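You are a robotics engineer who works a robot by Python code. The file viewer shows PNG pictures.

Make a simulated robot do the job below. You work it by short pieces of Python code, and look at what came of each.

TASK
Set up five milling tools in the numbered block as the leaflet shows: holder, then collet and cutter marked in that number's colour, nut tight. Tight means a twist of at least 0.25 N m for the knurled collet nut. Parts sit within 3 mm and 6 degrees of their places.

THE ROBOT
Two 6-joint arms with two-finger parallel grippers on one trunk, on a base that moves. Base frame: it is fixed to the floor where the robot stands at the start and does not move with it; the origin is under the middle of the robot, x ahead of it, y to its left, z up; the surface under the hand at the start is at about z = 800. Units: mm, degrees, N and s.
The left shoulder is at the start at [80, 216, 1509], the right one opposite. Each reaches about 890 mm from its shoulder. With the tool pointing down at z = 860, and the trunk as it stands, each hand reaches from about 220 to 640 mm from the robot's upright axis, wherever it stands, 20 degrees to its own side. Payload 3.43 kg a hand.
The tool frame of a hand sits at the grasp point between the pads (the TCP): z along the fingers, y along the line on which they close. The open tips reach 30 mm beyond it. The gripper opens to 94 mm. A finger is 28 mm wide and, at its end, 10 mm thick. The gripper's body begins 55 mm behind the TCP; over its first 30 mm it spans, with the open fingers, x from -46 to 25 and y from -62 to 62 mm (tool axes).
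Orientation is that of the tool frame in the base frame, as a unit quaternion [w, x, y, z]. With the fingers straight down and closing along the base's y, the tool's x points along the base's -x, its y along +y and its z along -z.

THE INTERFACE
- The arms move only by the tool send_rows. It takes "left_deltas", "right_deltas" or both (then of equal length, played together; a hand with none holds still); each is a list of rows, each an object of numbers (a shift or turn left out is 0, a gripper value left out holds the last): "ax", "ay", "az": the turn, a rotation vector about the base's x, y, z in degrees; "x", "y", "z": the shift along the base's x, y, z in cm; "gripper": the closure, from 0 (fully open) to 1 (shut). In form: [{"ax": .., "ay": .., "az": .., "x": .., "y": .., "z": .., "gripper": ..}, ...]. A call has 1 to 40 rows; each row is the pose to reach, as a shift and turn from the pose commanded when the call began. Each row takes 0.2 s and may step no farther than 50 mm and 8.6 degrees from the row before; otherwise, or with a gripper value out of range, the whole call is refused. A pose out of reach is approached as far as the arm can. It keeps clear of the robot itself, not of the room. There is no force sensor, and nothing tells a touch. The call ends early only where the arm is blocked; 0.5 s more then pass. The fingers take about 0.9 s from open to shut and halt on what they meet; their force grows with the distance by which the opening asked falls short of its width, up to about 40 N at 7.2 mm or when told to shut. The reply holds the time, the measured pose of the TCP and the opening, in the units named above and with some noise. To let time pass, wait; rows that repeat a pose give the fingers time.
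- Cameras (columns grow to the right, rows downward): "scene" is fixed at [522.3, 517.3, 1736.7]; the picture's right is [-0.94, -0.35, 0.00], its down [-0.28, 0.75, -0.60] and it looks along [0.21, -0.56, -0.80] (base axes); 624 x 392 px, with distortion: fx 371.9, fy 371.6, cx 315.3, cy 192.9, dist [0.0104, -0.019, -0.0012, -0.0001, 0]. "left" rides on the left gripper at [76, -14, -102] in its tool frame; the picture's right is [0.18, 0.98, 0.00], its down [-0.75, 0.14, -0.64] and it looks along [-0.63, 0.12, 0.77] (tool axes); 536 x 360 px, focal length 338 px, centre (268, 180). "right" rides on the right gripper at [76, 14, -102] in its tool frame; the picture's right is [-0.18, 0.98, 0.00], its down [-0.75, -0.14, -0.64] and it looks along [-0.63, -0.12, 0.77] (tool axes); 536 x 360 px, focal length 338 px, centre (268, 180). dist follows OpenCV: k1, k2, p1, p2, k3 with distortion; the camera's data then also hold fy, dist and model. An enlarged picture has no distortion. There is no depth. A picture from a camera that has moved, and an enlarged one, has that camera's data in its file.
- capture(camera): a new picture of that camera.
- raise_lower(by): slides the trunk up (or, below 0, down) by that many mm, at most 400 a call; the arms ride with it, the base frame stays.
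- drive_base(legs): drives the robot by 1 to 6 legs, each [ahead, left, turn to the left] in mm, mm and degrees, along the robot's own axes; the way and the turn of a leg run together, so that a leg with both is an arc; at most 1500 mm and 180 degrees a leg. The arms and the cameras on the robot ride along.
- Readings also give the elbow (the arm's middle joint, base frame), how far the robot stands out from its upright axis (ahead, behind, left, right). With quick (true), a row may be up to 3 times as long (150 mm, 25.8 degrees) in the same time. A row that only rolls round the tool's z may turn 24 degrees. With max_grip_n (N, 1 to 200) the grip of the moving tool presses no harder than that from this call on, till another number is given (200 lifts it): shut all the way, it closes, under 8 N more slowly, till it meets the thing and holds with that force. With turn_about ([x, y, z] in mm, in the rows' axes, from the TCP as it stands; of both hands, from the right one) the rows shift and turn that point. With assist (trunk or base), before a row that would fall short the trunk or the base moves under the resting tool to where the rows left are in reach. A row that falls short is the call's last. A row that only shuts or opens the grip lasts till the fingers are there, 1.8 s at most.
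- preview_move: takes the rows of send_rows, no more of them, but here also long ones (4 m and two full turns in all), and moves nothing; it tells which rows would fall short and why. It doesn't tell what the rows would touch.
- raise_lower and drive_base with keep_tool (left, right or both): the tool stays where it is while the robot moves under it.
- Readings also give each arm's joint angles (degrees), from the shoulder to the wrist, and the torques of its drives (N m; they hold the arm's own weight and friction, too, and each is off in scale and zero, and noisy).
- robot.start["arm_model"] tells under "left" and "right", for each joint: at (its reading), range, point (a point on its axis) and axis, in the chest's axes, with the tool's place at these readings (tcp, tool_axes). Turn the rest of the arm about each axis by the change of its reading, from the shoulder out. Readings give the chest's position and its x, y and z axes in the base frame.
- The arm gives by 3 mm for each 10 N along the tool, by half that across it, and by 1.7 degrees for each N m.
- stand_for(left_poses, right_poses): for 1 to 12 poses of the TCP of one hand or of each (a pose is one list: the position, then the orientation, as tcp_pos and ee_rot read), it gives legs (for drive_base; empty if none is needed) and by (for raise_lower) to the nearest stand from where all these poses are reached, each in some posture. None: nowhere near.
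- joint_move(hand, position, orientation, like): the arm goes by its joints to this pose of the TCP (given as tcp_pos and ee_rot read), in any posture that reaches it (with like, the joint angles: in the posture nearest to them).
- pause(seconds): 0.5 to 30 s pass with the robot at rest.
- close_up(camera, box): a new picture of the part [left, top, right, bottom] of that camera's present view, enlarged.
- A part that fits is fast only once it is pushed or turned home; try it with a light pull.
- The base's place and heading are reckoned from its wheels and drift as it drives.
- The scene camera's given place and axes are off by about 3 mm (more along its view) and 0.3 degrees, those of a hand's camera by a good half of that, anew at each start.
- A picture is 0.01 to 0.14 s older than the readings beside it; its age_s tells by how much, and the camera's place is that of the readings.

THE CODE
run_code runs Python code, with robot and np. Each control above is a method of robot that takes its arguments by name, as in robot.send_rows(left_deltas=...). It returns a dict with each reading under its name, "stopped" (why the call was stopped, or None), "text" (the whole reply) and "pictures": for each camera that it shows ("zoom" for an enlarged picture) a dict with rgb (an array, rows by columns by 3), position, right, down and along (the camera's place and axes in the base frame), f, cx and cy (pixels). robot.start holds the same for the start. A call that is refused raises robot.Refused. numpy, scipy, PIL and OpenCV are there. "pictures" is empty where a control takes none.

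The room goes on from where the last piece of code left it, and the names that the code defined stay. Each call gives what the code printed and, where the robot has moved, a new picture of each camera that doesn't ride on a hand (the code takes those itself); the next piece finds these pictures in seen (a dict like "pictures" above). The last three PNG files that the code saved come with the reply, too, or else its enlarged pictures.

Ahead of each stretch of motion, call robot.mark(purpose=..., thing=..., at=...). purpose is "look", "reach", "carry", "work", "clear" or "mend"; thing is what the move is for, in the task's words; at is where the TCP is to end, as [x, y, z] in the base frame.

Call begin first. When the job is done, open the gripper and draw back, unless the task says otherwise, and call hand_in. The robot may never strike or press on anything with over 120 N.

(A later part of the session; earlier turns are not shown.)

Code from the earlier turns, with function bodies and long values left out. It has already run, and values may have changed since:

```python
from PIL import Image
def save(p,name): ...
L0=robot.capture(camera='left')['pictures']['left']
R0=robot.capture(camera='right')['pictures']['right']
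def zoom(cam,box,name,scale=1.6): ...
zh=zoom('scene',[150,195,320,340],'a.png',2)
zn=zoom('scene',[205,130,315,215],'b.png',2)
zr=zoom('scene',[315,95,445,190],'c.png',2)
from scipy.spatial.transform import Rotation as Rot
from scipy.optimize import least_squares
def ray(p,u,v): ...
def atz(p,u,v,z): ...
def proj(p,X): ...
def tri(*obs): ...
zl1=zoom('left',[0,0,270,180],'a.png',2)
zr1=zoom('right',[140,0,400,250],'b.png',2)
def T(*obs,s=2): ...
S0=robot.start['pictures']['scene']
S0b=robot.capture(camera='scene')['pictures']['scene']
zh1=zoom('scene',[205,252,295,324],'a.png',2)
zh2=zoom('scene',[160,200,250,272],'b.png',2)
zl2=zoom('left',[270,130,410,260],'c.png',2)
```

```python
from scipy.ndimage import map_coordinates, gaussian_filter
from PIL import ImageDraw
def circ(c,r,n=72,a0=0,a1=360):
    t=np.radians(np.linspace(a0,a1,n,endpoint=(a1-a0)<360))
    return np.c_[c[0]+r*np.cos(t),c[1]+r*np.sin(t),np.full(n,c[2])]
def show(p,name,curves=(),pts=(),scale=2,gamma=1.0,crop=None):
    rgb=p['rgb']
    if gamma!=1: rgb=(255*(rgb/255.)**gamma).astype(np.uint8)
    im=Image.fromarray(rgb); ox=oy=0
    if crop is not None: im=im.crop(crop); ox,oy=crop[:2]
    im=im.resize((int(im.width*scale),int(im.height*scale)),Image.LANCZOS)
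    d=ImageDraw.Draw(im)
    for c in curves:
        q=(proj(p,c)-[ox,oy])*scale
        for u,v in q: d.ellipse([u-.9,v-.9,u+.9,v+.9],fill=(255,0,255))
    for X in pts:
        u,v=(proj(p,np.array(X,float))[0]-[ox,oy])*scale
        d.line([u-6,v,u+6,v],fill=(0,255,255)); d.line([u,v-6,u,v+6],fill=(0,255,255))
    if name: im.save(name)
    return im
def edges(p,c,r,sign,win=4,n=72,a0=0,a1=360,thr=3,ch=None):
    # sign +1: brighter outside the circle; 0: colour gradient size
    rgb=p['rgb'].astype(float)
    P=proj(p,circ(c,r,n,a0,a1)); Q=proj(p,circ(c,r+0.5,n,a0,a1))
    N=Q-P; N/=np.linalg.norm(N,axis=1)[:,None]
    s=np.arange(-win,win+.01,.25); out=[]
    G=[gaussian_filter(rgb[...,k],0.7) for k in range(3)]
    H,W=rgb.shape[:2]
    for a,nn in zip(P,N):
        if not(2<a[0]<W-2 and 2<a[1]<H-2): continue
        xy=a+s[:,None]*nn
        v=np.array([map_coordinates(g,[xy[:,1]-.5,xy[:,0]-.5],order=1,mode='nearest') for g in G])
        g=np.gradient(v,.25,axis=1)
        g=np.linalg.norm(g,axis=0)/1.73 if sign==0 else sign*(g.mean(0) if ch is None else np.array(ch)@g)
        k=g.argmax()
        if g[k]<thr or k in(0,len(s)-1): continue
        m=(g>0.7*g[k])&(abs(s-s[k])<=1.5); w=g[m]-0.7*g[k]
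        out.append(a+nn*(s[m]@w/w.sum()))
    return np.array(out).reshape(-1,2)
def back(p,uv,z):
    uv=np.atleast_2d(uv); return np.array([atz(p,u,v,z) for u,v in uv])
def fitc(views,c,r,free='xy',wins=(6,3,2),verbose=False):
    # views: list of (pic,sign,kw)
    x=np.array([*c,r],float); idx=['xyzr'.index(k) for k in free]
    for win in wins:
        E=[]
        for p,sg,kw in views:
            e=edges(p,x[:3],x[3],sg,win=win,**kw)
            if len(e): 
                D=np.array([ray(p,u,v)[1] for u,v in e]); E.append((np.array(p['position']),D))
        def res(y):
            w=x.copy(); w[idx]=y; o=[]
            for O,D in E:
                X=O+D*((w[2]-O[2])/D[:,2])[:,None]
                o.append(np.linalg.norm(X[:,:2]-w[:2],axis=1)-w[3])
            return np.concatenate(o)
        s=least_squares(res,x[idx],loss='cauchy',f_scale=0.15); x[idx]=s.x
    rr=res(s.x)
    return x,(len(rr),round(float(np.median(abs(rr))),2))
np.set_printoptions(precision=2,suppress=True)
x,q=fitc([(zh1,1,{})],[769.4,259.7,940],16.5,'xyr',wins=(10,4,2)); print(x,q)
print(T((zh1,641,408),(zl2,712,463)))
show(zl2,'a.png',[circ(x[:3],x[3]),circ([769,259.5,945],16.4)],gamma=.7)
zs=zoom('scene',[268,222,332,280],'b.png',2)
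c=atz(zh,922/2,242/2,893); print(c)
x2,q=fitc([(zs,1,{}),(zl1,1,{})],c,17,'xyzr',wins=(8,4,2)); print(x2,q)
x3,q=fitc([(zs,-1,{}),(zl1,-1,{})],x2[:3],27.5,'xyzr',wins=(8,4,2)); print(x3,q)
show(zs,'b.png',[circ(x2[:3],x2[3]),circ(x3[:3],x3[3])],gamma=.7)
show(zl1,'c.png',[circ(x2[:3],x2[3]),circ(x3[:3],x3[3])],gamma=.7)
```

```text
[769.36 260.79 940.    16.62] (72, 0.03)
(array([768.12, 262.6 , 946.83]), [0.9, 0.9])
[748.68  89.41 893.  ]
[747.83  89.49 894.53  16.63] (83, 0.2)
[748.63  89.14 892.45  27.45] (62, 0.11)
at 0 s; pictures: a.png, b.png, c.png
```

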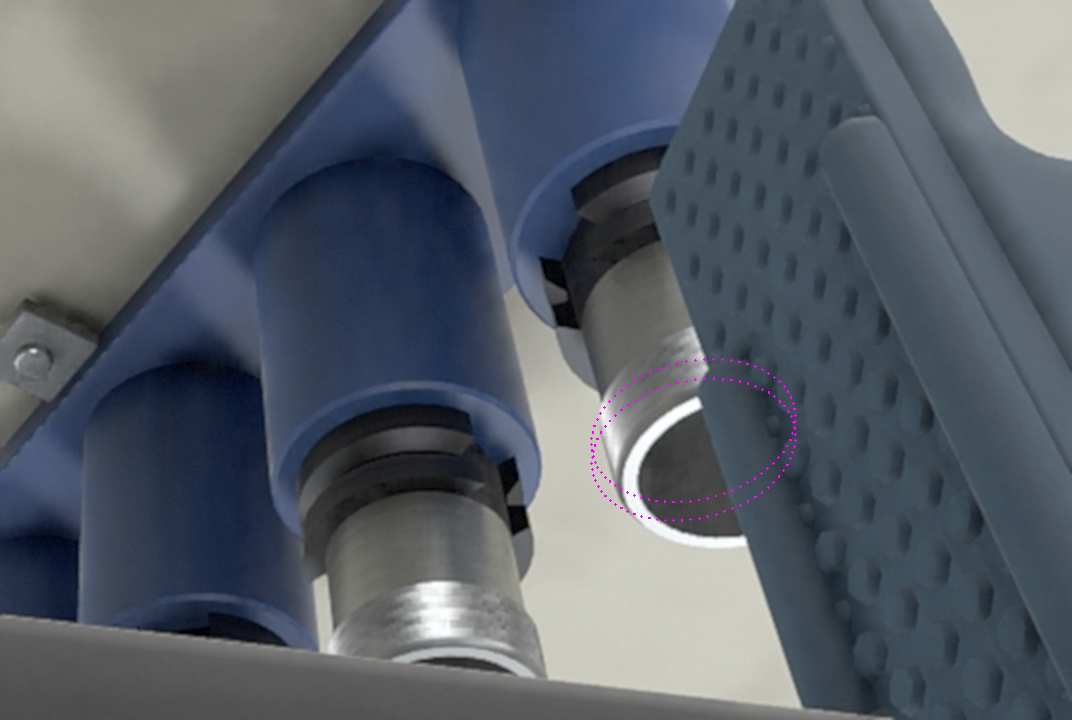

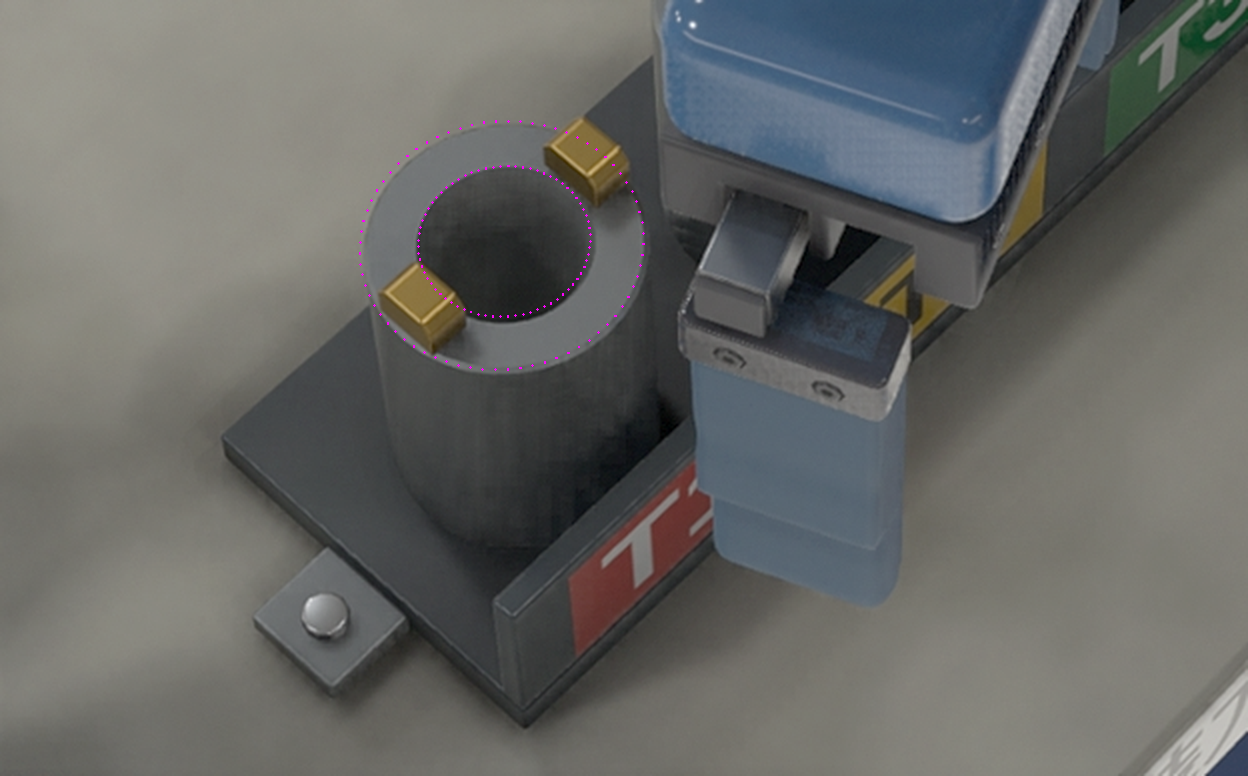

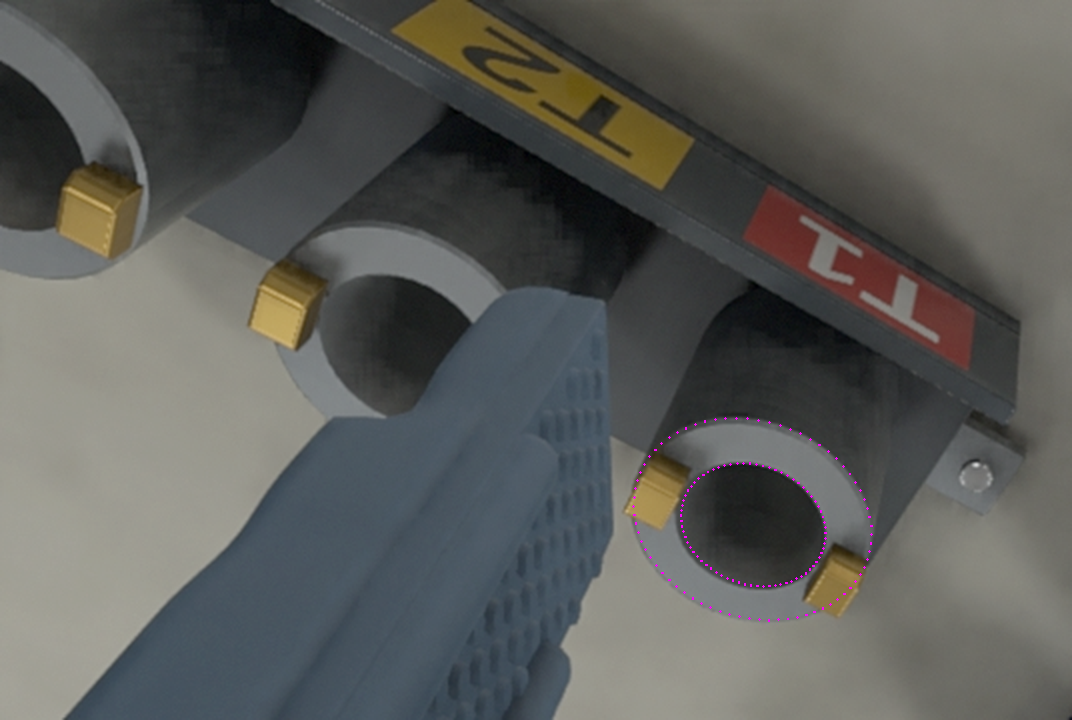

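```python
Hc=[]
for p,(u,v) in [(zh1,(641,408)),(zh1,(408,176)),(zh2,(679,521)),(zh2,(476,321)),(zh2,(289,132))]:
    x,q=fitc([(p,1,{})],atz(p,u/2,v/2,947),16.5,'xyr',wins=(6,3,2)); Hc.append(x[:3]); print(x,q)
Hc=np.array(Hc); print(np.diff(Hc,axis=0))
def zr_on(p,u,v,c,r,near=True):
    o,d=ray(p,u,v); w=o[:2]-np.array(c[:2]); A=d[:2]@d[:2];B=2*w@d[:2];C=w@w-r*r
    D=max(B*B-4*A*C,0); t=(-B+(-1 if near else 1)*np.sqrt(D))/(2*A); X=o+t*d
    return round(X[2],1), round(float(np.degrees(np.arctan2(X[1]-c[1],X[0]-c[0]))),1)
c=Hc[0]
cs=[circ([c[0],c[1],947],16.5),circ([c[0],c[1],945.5],20),circ([c[0],c[1],934],20),circ([c[0],c[1],908],18),circ([c[0],c[1],908],23),circ([c[0],c[1],892],23),circ([c[0],c[1],892],28)]
zh1b=zoom('scene',[232,272,284,324],'x.png',2)
show(zh1b,'a.png',cs,gamma=.5)
show(zh1,'b.png',gamma=.45); show(zh2,'c.png',gamma=.45)
```

```text
[767.18 263.04 947.    16.48] (72, 0.03)
[836.64 233.6  947.    16.45] (72, 0.03)
[906.18 204.09 947.    16.43] (72, 0.04)
[975.63 174.65 947.    16.4 ] (72, 0.03)
[1045.03  145.24  947.     16.39] (72, 0.05)
[[ 69.46 -29.45  -0.  ]
 [ 69.54 -29.51   0.  ]
 [ 69.45 -29.44   0.  ]
 [ 69.4  -29.41   0.  ]]
at 0 s; pictures: a.png, b.png, c.png
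```

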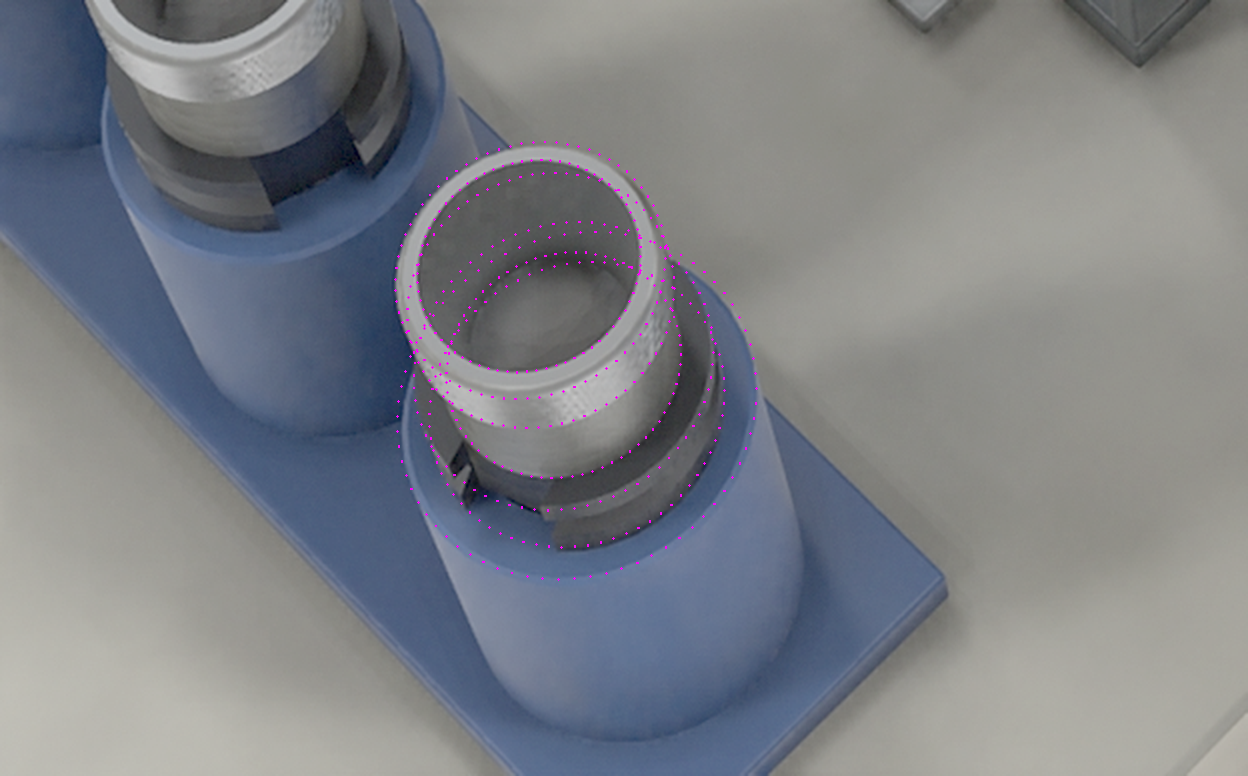

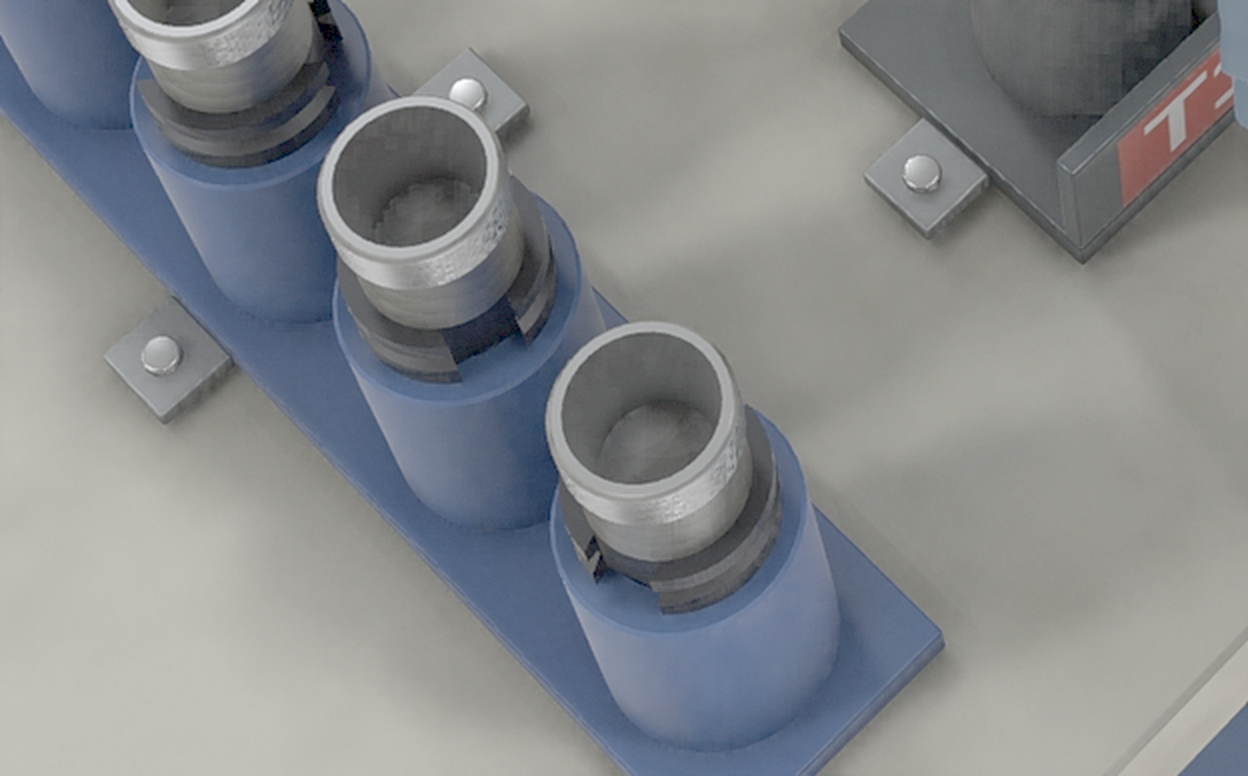

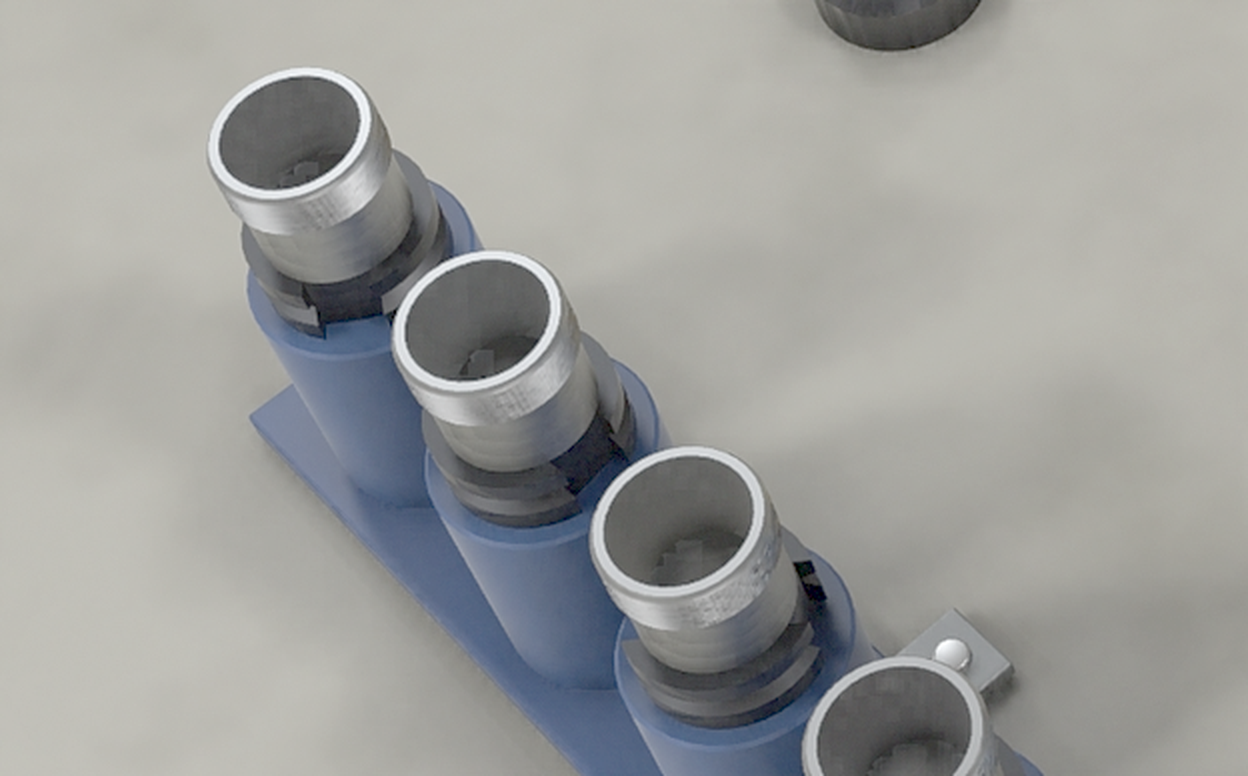

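```python
def ang(p,u,v,c,z):
    X=atz(p,u/2,v/2,z); return round(float(np.degrees(np.arctan2(X[1]-c[1],X[0]-c[0]))),1), round(float(np.linalg.norm(X[:2]-c[:2])),1)
for i,(p,l) in enumerate([(zh1,[(596,582),(663,613)]),(zh1,[(461,379),(526,344)]),(zh2,[(820,662),(826,598)]),(zh2,[(578,518),(629,460)]),(zh2,[(325,338),(395,333)])]):
    print(i+1,[ang(p,u,v,Hc[i],892) for u,v in l])
zq=[]
ims=[]
for i in range(5):
    u,v=proj(S0,Hc[i]-[0,0,42])[0]
    p=robot.close_up(camera='scene',box=[int(u-25),int(v-16),int(u+25),int(v+16)])['pictures']['zoom']; zq.append(p)
    print(p['f'])
```

```text
1 [(67.1, 22.8), (108.9, 23.4)]
2 [(121.3, 23.1), (161.2, 22.9)]
3 [(-177.7, 22.6), (-134.8, 22.5)]
4 [(142.6, 25.1), (-173.6, 23.4)]
5 [(103.7, 23.6), (142.9, 26.2)]
4513.7
4513.7
4513.7
4513.7
4513.7
at 0 s; pictures: 024_zoom.png, 025_zoom.png, 026_zoom.png
```

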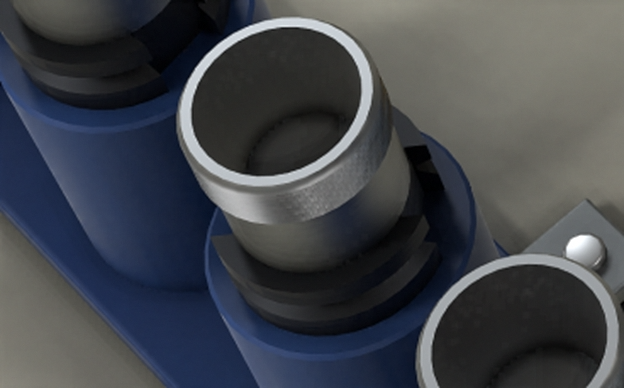

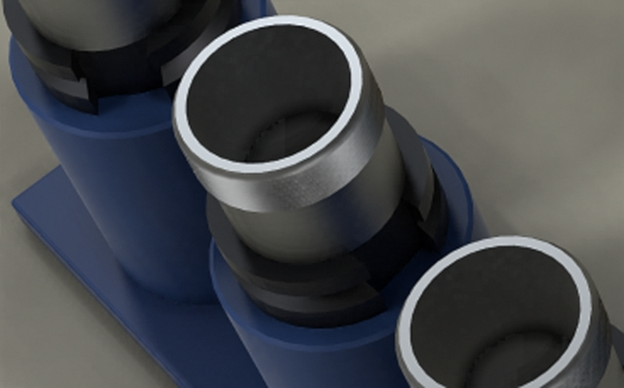

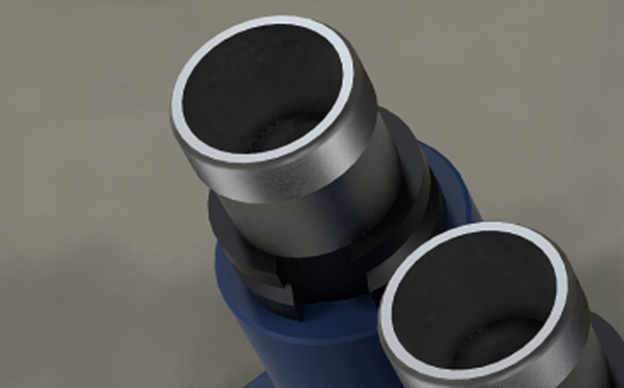

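```python
slot=[88,141.3,23.7,165,124]
def slotpts(c,a,z0=892.3,z1=908):
    o=[]
    for s in (0,180):
        for e in (-20.5,20.5):
            t=np.radians(a+s+e)
            o.append(np.c_[np.full(8,c[0]+23*np.cos(t)),np.full(8,c[1]+23*np.sin(t)),np.linspace(z0,z1,8)])
    return o
W=Image.new('RGB',(1500,1000))
for i in range(5):
    im=show(zq[i],None,slotpts(Hc[i],slot[i]),scale=1.6,gamma=.45,crop=(170,80,482,388))
    W.paste(im,((i%3)*500,(i//3)*500))
W.save('a.png')
print(zr_on(zs,380/2,300/2,[748.2,89.3],27))
for u,v in [(384,296),(414,266),(449,298),(420,325),(547,150),(582,121),(620,155),(590,180)]: print(atz(zs,u/2,v/2,902))
```

```text
(np.float64(896.7), 52.6)
[762.69 112.28 902.  ]
[759.91 104.33 902.  ]
[750.94 108.38 902.  ]
[753.83 115.62 902.  ]
[745.82  71.81 902.  ]
[741.91  63.39 902.  ]
[732.13  67.93 902.  ]
[735.5   75.12 902.  ]
at 0 s; pictures: a.png
```

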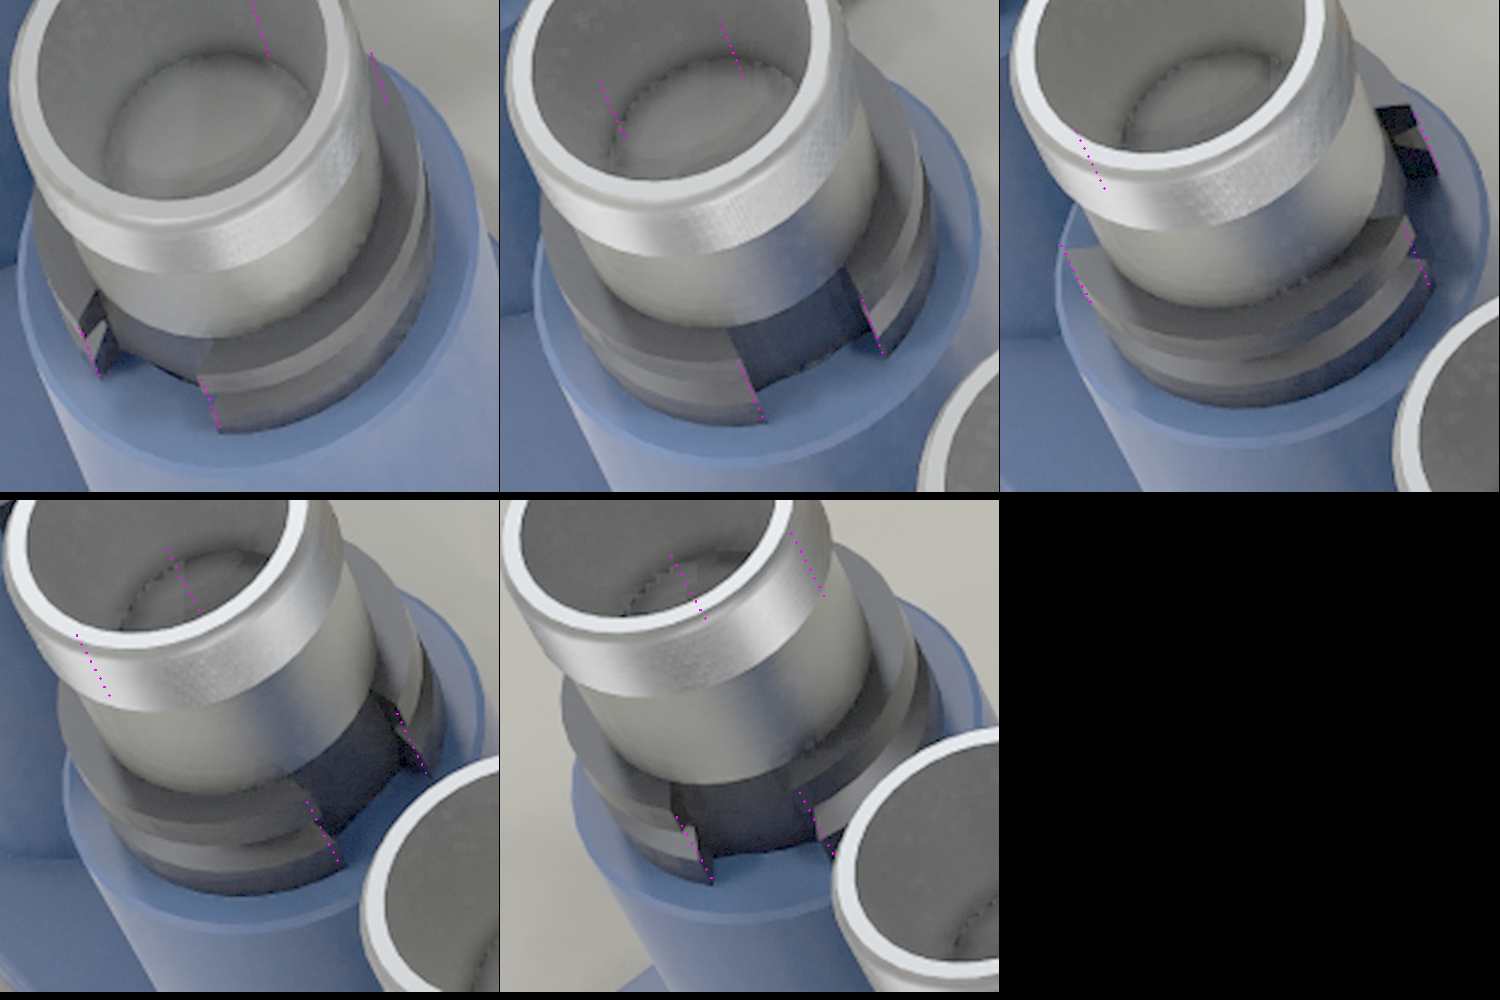

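```python
def zat(cam,X,w,pic=None):
    if pic is None: pic=S0 if cam=='scene' else robot.capture(camera=cam)['pictures'][cam]
    H,Wd=pic['rgb'].shape[:2]
    u,v=proj(pic,np.array(X,float))[0]; h=w*H/Wd
    l=int(np.clip(u-w/2,0,Wd-w)); t=int(np.clip(v-h/2,0,H-h))
    return robot.close_up(camera=cam,box=[l,t,int(l+w),int(t+h)])['pictures']['zoom']
q1=zat('scene',[560,-325,855],50); show(q1,'a.png',gamma=.7)
q2=zat('scene',[1002,-27,820],30); show(q2,'b.png',gamma=.5)
q3=zat('scene',[640,-370,870],70); show(q3,'c.png',gamma=.7)
```

```text
at 0 s; pictures: a.png, b.png, c.png
```

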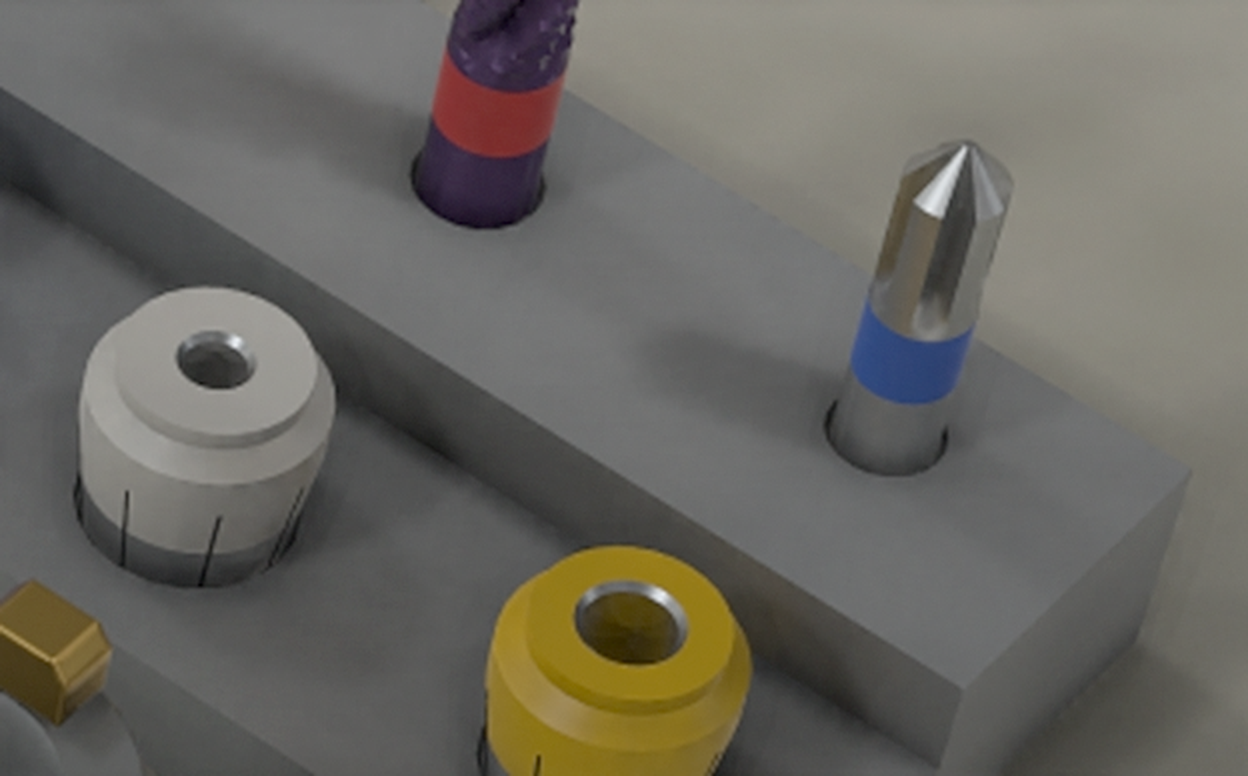

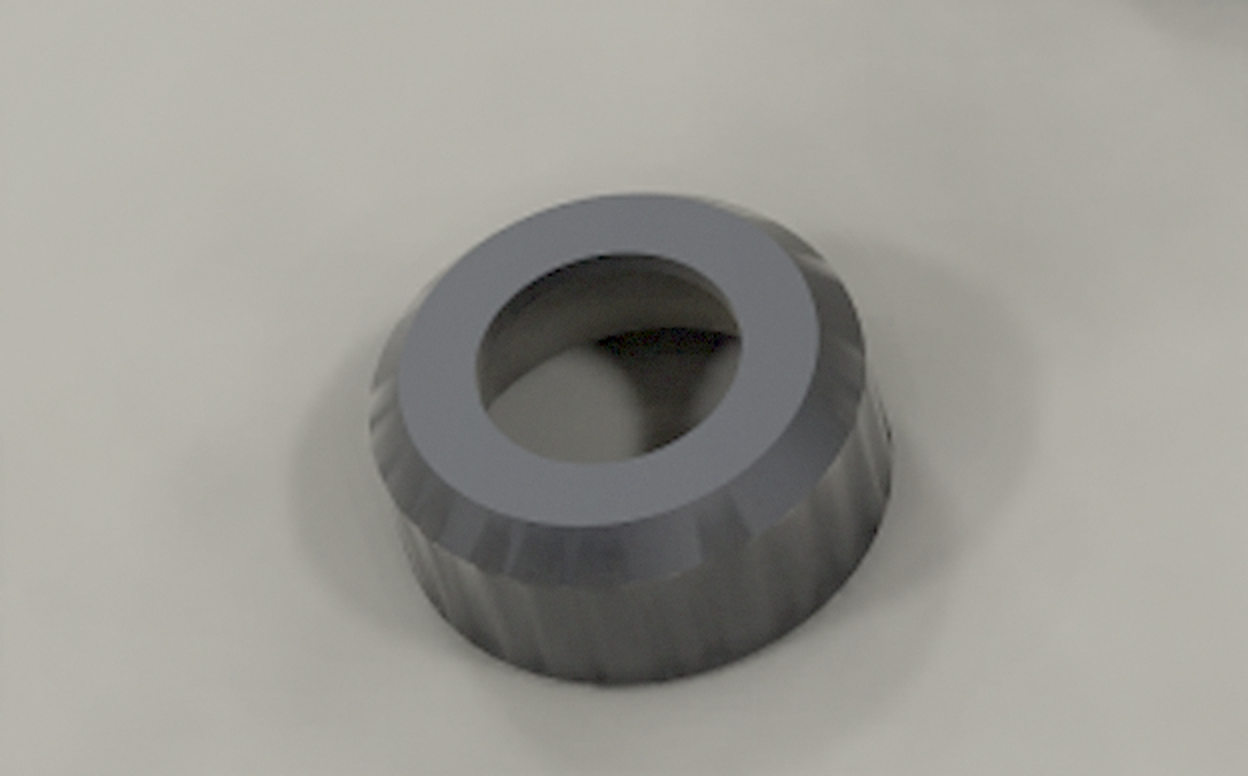

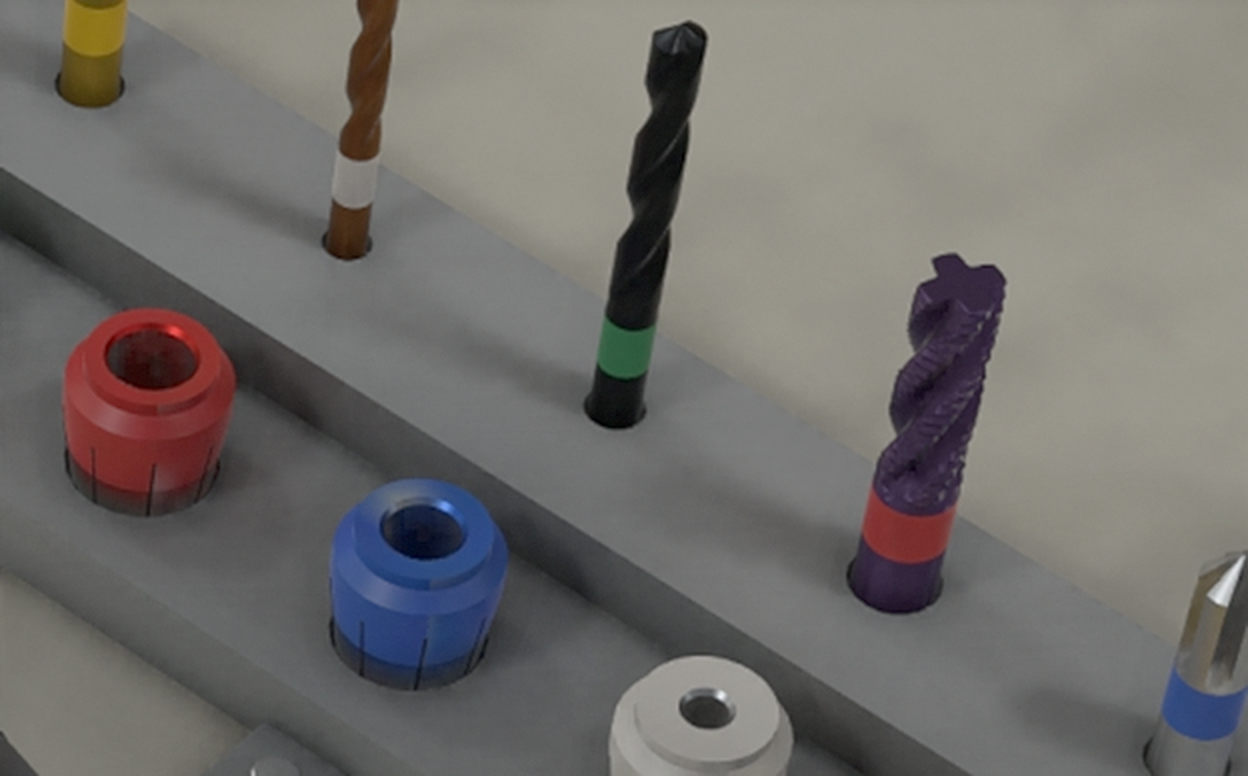

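```python
print(q1['f'],q2['f'],q3['f'])
x,q=fitc([(q2,1,{})],atz(q2,609/2,358/2,828),13,'xyr',wins=(10,4,2)); print(x,q); n1=x[:3]
x,q=fitc([(q2,0,{})],n1,21,'r',wins=(10,4,2)); print(x,q)
for u,v in [(600,585),(620,686),(755,540),(800,630)]: print(zr_on(q2,u/2,v/2,n1,25))
show(q2,'a.png',[circ(n1,13.3),circ(n1-[0,0,4],25),circ(n1-[0,0,23],25)],gamma=.5)
qr=zat('right',[590,-320,850],100); print(qr['f'])
x,q=fitc([(q1,0,{}),(qr,0,{})],[612.3,-321.1,850],13,'xyzr',wins=(8,4,2)); print(x,q); cw=x[:3]
for u,v in [(212,448),(208,482),(200,552),(198,586)]: print([zr_on(q1,u/2,v/2,cw,r) for r in (13,16.5,14.5)])
show(qr,'b.png',[circ(cw,13.1),circ(cw-[0,0,6],16.5)],gamma=.7)
qn=zat('right',[489,-567,828],90); show(qn,'c.png',gamma=.5)
```

```text
4640.0 5653.2 3321.4
[1002.96  -27.2   828.     13.23] (71, 0.02)
[1002.96  -27.2   828.     20.82] (66, 0.03)
(np.float64(823.7), 114.5)
(np.float64(806.3), 111.8)
(np.float64(823.1), 151.0)
(np.float64(805.8), 155.3)
1812.1
[ 612.61 -320.8   849.76   13.52] (89, 0.13)
[(np.float64(846.8), 107.0), (np.float64(850.6), 104.6), (np.float64(848.5), 105.9)]
[(np.float64(840.3), 108.7), (np.float64(844.2), 105.9), (np.float64(842.0), 107.3)]
[(np.float64(826.7), 112.3), (np.float64(830.6), 108.8), (np.float64(828.4), 110.6)]
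[(np.float64(819.9), 115.3), (np.float64(824.0), 111.0), (np.float64(821.7), 113.2)]
at 0 s; pictures: a.png, b.png, c.png
```

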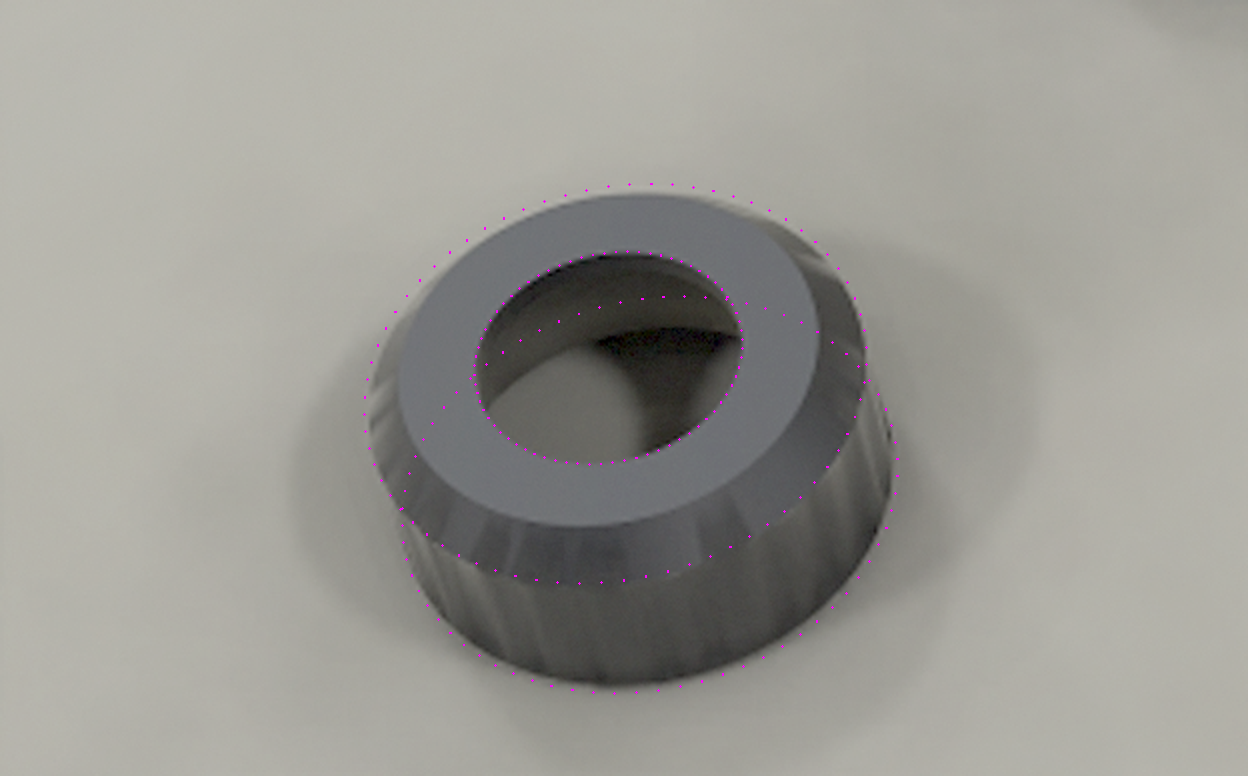

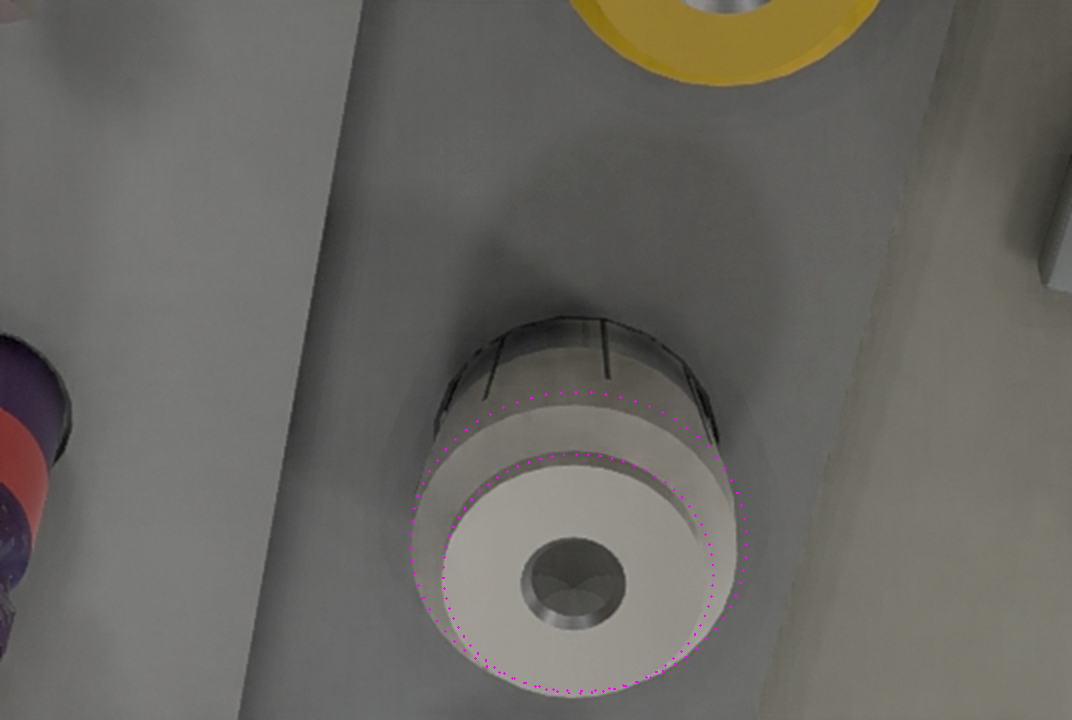

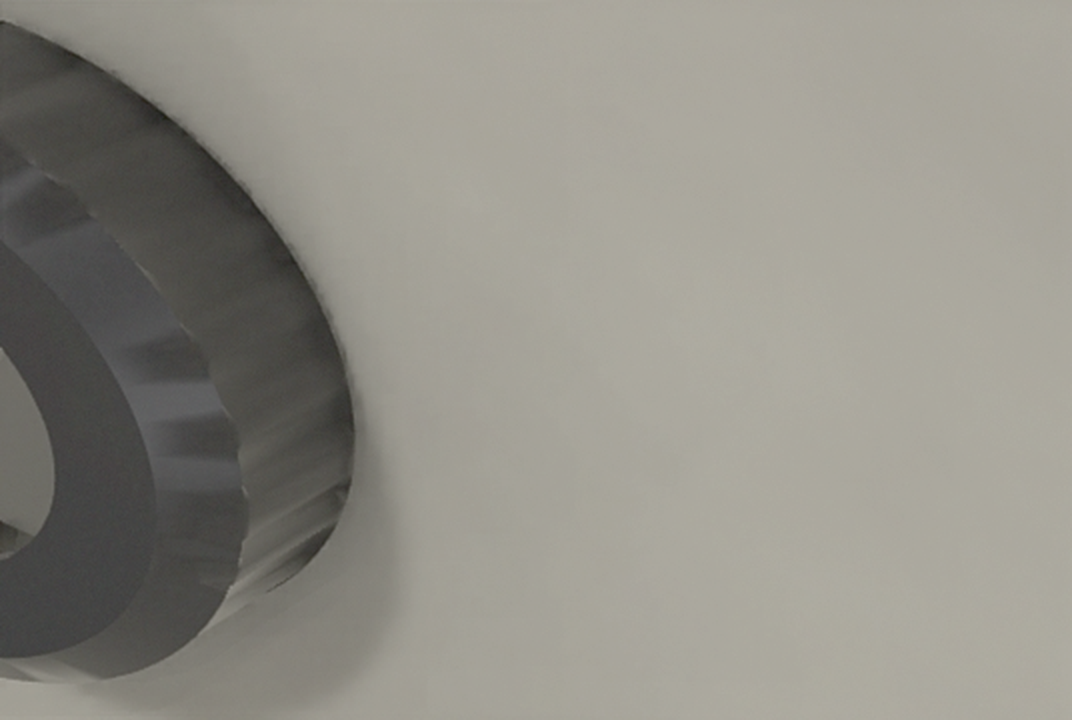

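```python
th0=np.radians(-23); A=np.array([np.cos(th0),np.sin(th0)]); B=np.array([-np.sin(th0),np.cos(th0)])
Tc=np.array([np.array([748.2,89.3])-B*80*i for i in range(5)])
print(Tc, Tc[4]-B*22.3)
Cc={k:np.array([552.3,-295.8])+A*65*i for i,k in enumerate(['yellow','white','blue','red','green'])}
Kc={k:np.array([528.8,-350.2])+A*65*i for i,k in enumerate(['blue','red','green','white','yellow'])}
Nc=[atz(zn,u/2,v/2,823)[:2] for u,v in [(346,585),(527,371),(671,199),(917,262)]]+[atz(zr,514,104,823)[:2]]
cols=['red','yellow','green','blue','white']
def zint(r,z,j6=113.5,D=678):
    if r>D or r<200: return (9e3,0)
    fa=np.radians(j6-6.6); fx,fz=319.8*np.sin(fa),-319.8*np.cos(fa)
    hmin=np.sqrt(max(364.3**2-(r-fx)**2,0))-fz
    return (z+205+hmin, min(1508,z+205+np.sqrt(D*D-r*r)))
def sh(a0,b0,dl,side):
    t=th0+np.radians(dl); return A*a0+B*b0+79.5*np.array([np.cos(t),np.sin(t)])+side*215.7*np.array([-np.sin(t),np.cos(t)])
def table(a0,b0,dl):
    for side,nm in((1,'L'),(-1,'R')):
        S=sh(a0,b0,dl,side)
        def f(P,zl,zh_):
            r=np.linalg.norm(P[:2]-S); return '%3d:%4d-%4d'%(r,min(zint(r,zh_)[0],9999),zint(r,zl)[1])
        if side==1: print(nm,'holders',[f(h,942,1028) for h in Hc])
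        print(nm,'T hold ',[f(t,943,1035) for t in Tc])
        if side==-1:
            print(nm,'collets',[f(Cc[k],856,900) for k in cols]); print(nm,'cutters',[f(Kc[k],895,935) for k in cols])
            print(nm,'T coll ',[f(t,964,1005) for t in Tc])
        print(nm,'nuts   ',[f(n,833,870) for n in Nc])
        print(nm,'T nut  ',[f(t,968,1075) for t in Tc])
for s in [(240,280,0),(240,330,0),(240,230,0)]: print(s); table(*s)
for z in (150,250,350): print([atz(S0,u,v,z)[:2] for u,v in [(436.5,373),(465,311),(428,380),(440,305),(455,292),(480,292)]])
```

```text
[[ 748.2    89.3 ]
 [ 716.94   15.66]
 [ 685.68  -57.98]
 [ 654.42 -131.62]
 [ 623.17 -205.26]] [ 614.45 -225.79]
(240, 280, 0)
L holders ['287:1503-1508', '362:1499-1508', '437:1479-1508', '512:1440-1508', '587:1371-1485']
L T hold  ['355:1507-1508', '390:1501-1508', '436:1487-1508', '492:1460-1508', '553:1414-1508']
L nuts    ['631:1145-1284', '686:9000-   0', '744:9000-   0', '686:9000-   0', '904:9000-   0']
L T nut   ['355:1547-1508', '390:1541-1508', '436:1527-1508', '492:1500-1508', '553:1454-1508']
R T hold  ['456:1478-1508', '405:1497-1508', '366:1506-1508', '341:1509-1508', '334:1510-1508']
R collets ['513:1311-1503', '327:1375-1508', '577:1255-1416', '450:1346-1508', '388:1366-1508']
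R cutters ['410:1395-1508', '592:1272-1430', '469:1372-1508', '353:1408-1508', '530:1333-1508']
R T coll  ['456:1448-1508', '405:1467-1508', '366:1476-1508', '341:1479-1508', '334:1480-1508']
R nuts    ['687:9000-   0', '675: 982-1101', '678:9000-   0', '586:1214-1378', '535:1264-1453']
R T nut   ['456:1518-1508', '405:1537-1508', '366:1546-1508', '341:1549-1508', '334:1550-1508']
(240, 330, 0)
L holders ['283:1503-1508', '359:1500-1508', '434:1480-1508', '510:1441-1508', '585:1373-1488']
L T hold  ['375:1504-1508', '418:1493-1508', '470:1472-1508', '529:1434-1508', '594:1369-1474']
L nuts    ['643:1118-1250', '705:9000-   0', '767:9000-   0', '714:9000-   0', '951:9000-   0']
L T nut   ['375:1544-1508', '418:1533-1508', '470:1512-1508', '529:1474-1508', '594:1409-1499']
R T hold  ['423:1491-1508', '379:1503-1508', '349:1508-1508', '334:1510-1508', '339:1509-1508']
R collets ['527:1300-1486', '349:1373-1508', '589:1240-1395', '466:1338-1508', '407:1362-1508']
R cutters ['434:1387-1508', '609:1248-1397', '491:1360-1508', '381:1403-1508', '549:1317-1497']
R T coll  ['423:1461-1508', '379:1473-1508', '349:1478-1508', '334:1480-1508', '339:1479-1508']
R nuts    ['666:1032-1160', '662:1058-1183', '672: 982-1123', '582:1219-1384', '573:1228-1398']
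R T nut   ['423:1531-1508', '379:1543-1508', '349:1548-1508', '334:1550-1508', '339:1549-1508']
(240, 230, 0)
L holders ['299:1504-1508', '372:1498-1508', '445:1476-1508', '519:1435-1508', '593:1363-1474']
L T hold  ['341:1509-1508', '366:1506-1508', '406:1497-1508', '456:1478-1508', '514:1445-1508']
L nuts    ['623:1161-1305', '671: 982-1134', '724:9000-   0', '661:1060-1185', '859:9000-   0']
L T nut   ['341:1549-1508', '366:1546-1508', '406:1537-1508', '456:1518-1508', '514:1485-1508']
R T hold  ['491:1460-1508', '436:1487-1508', '389:1501-1508', '355:1507-1508', '336:1510-1508']
R collets ['504:1317-1508', '312:1376-1508', '568:1264-1429', '440:1350-1508', '376:1369-1508']
R cutters ['391:1401-1508', '578:1288-1452', '453:1380-1508', '330:1410-1508', '515:1344-1508']
R T coll  ['491:1430-1508', '436:1457-1508', '389:1471-1508', '355:1477-1508', '336:1480-1508']
R nuts    ['710:9000-   0', '691:9000-   0', '688:9000-   0', '594:1205-1364', '499:1290-1496']
R T nut   ['491:1500-1508', '436:1527-1508', '389:1541-1508', '355:1547-1508', '336:1550-1508']
[array([185.24,  62.93]), array([ 110.76, -226.31]), array([211.97,  99.39]), array([ 215.85, -215.54]), array([ 162.81, -298.08]), array([  58.72, -336.59])]
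[array([206.48,  91.56]), array([ 136.7 , -179.44]), array([231.53, 125.73]), array([ 235.17, -169.35]), array([ 185.47, -246.69]), array([  87.93, -282.77])]
[array([227.72, 120.2 ]), array([ 162.64, -132.58]), array([251.09, 152.07]), array([ 254.48, -123.17]), array([ 208.12, -195.3 ]), array([ 117.15, -228.96])]
at 0 s; pictures: none, as the robot has not moved
```

```python
rs=[robot.capture(camera='left') for _ in range(12)]
print(rs[0].keys())
for k in ['left_tcp_pos','left_ee_rot','right_tcp_pos','left_joint angles','left_joint torques','robot x, y, heading','chest position','clock']:
    if k in rs[0]:
        v=np.array([r[k] for r in rs]); print(k,np.round(v.mean(0),3).tolist(),np.round(v.std(0),3).tolist())
v=np.array([r['pictures']['left']['position'] for r in rs]); print(v.mean(0),v.std(0))
v=np.array([r['pictures']['left']['along'] for r in rs]); print(v.mean(0).tolist(),v.std(0).tolist())
print(rs[0]['text'])
table(255,150,-15)
```

```text
dict_keys(['stopped', 'text', 'taken', 'pictures'])
[ 570.7  129.4 1161.9] [0. 0. 0.]
[0.6304999999999998, 0.119, -0.7671] [1.1102230246251565e-16, 0.0, 0.0]
taken
L holders ['297:1504-1508', '355:1500-1508', '419:1486-1508', '487:1456-1508', '556:1404-1508']
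L T hold  ['268:1509-1508', '269:1509-1508', '293:1511-1508', '334:1510-1508', '388:1501-1508']
L nuts    ['550:1252-1433', '582:1219-1385', '624:1158-1301', '554:1248-1428', '732:9000-   0']
L T nut   ['268:1549-1508', '269:1549-1508', '293:1551-1508', '334:1550-1508', '388:1541-1508']
R T hold  ['590:1374-1481', '531:1433-1508', '478:1467-1508', '433:1488-1508', '400:1498-1508']
R collets ['543:1288-1466', '348:1373-1508', '608:1215-1360', '478:1332-1508', '413:1360-1508']
R cutters ['414:1394-1508', '608:1249-1398', '479:1367-1508', '349:1408-1508', '543:1322-1504']
R T coll  ['590:1344-1502', '531:1403-1508', '478:1437-1508', '433:1458-1508', '400:1468-1508']
R nuts    ['796:9000-   0', '768:9000-   0', '756:9000-   0', '660:1066-1191', '474:1304-1508']
R T nut   ['590:1414-1506', '531:1473-1508', '478:1507-1508', '433:1528-1508', '400:1538-1508']
at 0 s; pictures: none, as the robot has not moved
```

```python
tgt=A*255+B*150; th=np.radians(-38)
Rm=np.array([[np.cos(-th/2),-np.sin(-th/2)],[np.sin(-th/2),np.cos(-th/2)]])
leg=Rm@tgt/(np.sin(th/2)/(th/2)); print(tgt,leg)
robot.mark(purpose='reach',thing='holder',at=[1045,145,942])
r=robot.drive_base(legs=[[float(leg[0]),float(leg[1]),-38]]); print(r['text']); last=r
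```

```text
[293.34  38.44] [269.76 134.29]
clock: 3.4
left_tcp_pos: [887.6, -234.6, 1058.0]
left_ee_rot: [0.0, 0.319, 0.948, 0.0]
left_gripper_width: 93.9
left_joint angles: [-7.2, 37.7, 0.0, 62.3, 0.0, -100.0, 7.2]
left_joint torques: [0.32, 13.63, 0.13, 5.95, -0.06, -0.02, -0.04]
left_elbow: [660.7, -12.9, 1242.7]
right_tcp_pos: [515.3, -510.4, 1058.2]
right_ee_rot: [0.001, 0.319, 0.948, 0.0]
right_gripper_width: 94.2
right_joint angles: [10.9, 16.4, 0.0, 96.9, 0.0, -113.3, -10.9]
right_joint torques: [0.14, 14.59, 0.32, 5.63, -0.12, -0.17, 0.1]
right_elbow: [314.1, -283.9, 1172.5]
trunk travel left (down, up): [-840.0, 0.0]
robot x, y, heading: [284.0, 39.4, -37.2]
stands out: [691.0, 379.0, 362.0, 364.0]
chest position: [285.3, 40.2, 1508.5]
chest axes: [[0.7967, -0.6043, 0.0004], [0.6043, 0.7967, 0.0003], [-0.0006, 0.0, 1.0]]
at 3 s; pictures: scene
```

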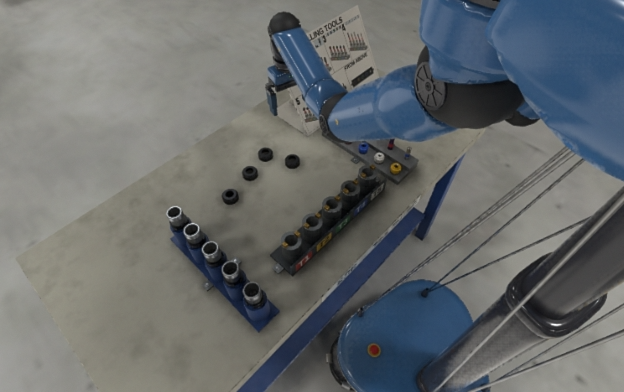

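```python
print(seen['scene']['position'])
S1=seen['scene']
zb1=zat('scene',[730,50,890],100); zb2=zat('scene',[655,-130,890],100)
Ts=[]
for i in range(5):
    p=zb1 if i<2 else zb2
    x,q=fitc([(p,1,{})],[*Tc[i],893],16.7,'xyr',wins=(8,4,2)); Ts.append(x[:3]); print(x,q)
Ts=np.array(Ts); print(np.diff(Ts,axis=0))
show(zb2,'a.png',[circ(t,16.7) for t in Ts],gamma=.7)
L1=robot.capture(camera='left')['pictures']['left']; R1=robot.capture(camera='right')['pictures']['right']
show(L1,'b.png',[circ([*n,823],13.3) for n in Nc]); show(R1,'c.png',[circ([*n,823],13.3) for n in Nc],pts=[[*k,839] for k in Kc.values()])
def q2R(q): return Rot.from_quat([q[1],q[2],q[3],q[0]]).as_matrix()
for h,p,rr in(('left',L0,robot.start),('left',L1,last),('right',R0,robot.start),('right',R1,last)):
    Rt=q2R(rr[h+'_ee_rot']); print(h,Rt.T@(p['position']-np.array(rr[h+'_tcp_pos'])),np.round(Rt.T@p['along'],4).tolist(),np.round(Rt.T@p['right'],4).tolist())
print(last['left_ee_rot'],last['left_tcp_pos'],last['left_joint angles'])
```

```text
[ 522.3  517.3 1736.7]
[747.74  89.1  893.    17.24] (53, 0.04)
[716.75  16.38 893.    17.28] (52, 0.05)
[685.8  -56.54 893.    17.25] (46, 0.05)
[ 654.77 -129.38  893.     17.27] (42, 0.06)
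[ 623.79 -202.12  893.     17.27] (47, 0.06)
[[-30.98 -72.72   0.  ]
 [-30.96 -72.92   0.  ]
 [-31.03 -72.84   0.  ]
 [-30.97 -72.74   0.  ]]
left [  74.9   -14.01 -104.37] [-0.6305, 0.1205, 0.7669] [0.1845, 0.9829, -0.0028]
left [  76.49  -13.36 -102.2 ] [-0.6307, 0.1173, 0.767] [0.1834, 0.9831, 0.0006]
right [  75.73   13.75 -103.9 ] [-0.6302, -0.1167, 0.7676] [-0.182, 0.9833, 0.0001]
right [  76.54   15.65 -101.94] [-0.6295, -0.1183, 0.768] [-0.1847, 0.9829, -0.0]
[0.0, 0.319, 0.948, 0.0] [887.6, -234.6, 1058.0] [-7.2, 37.7, 0.0, 62.3, 0.0, -100.0, 7.2]
at 3 s; pictures: a.png, b.png, c.png
```

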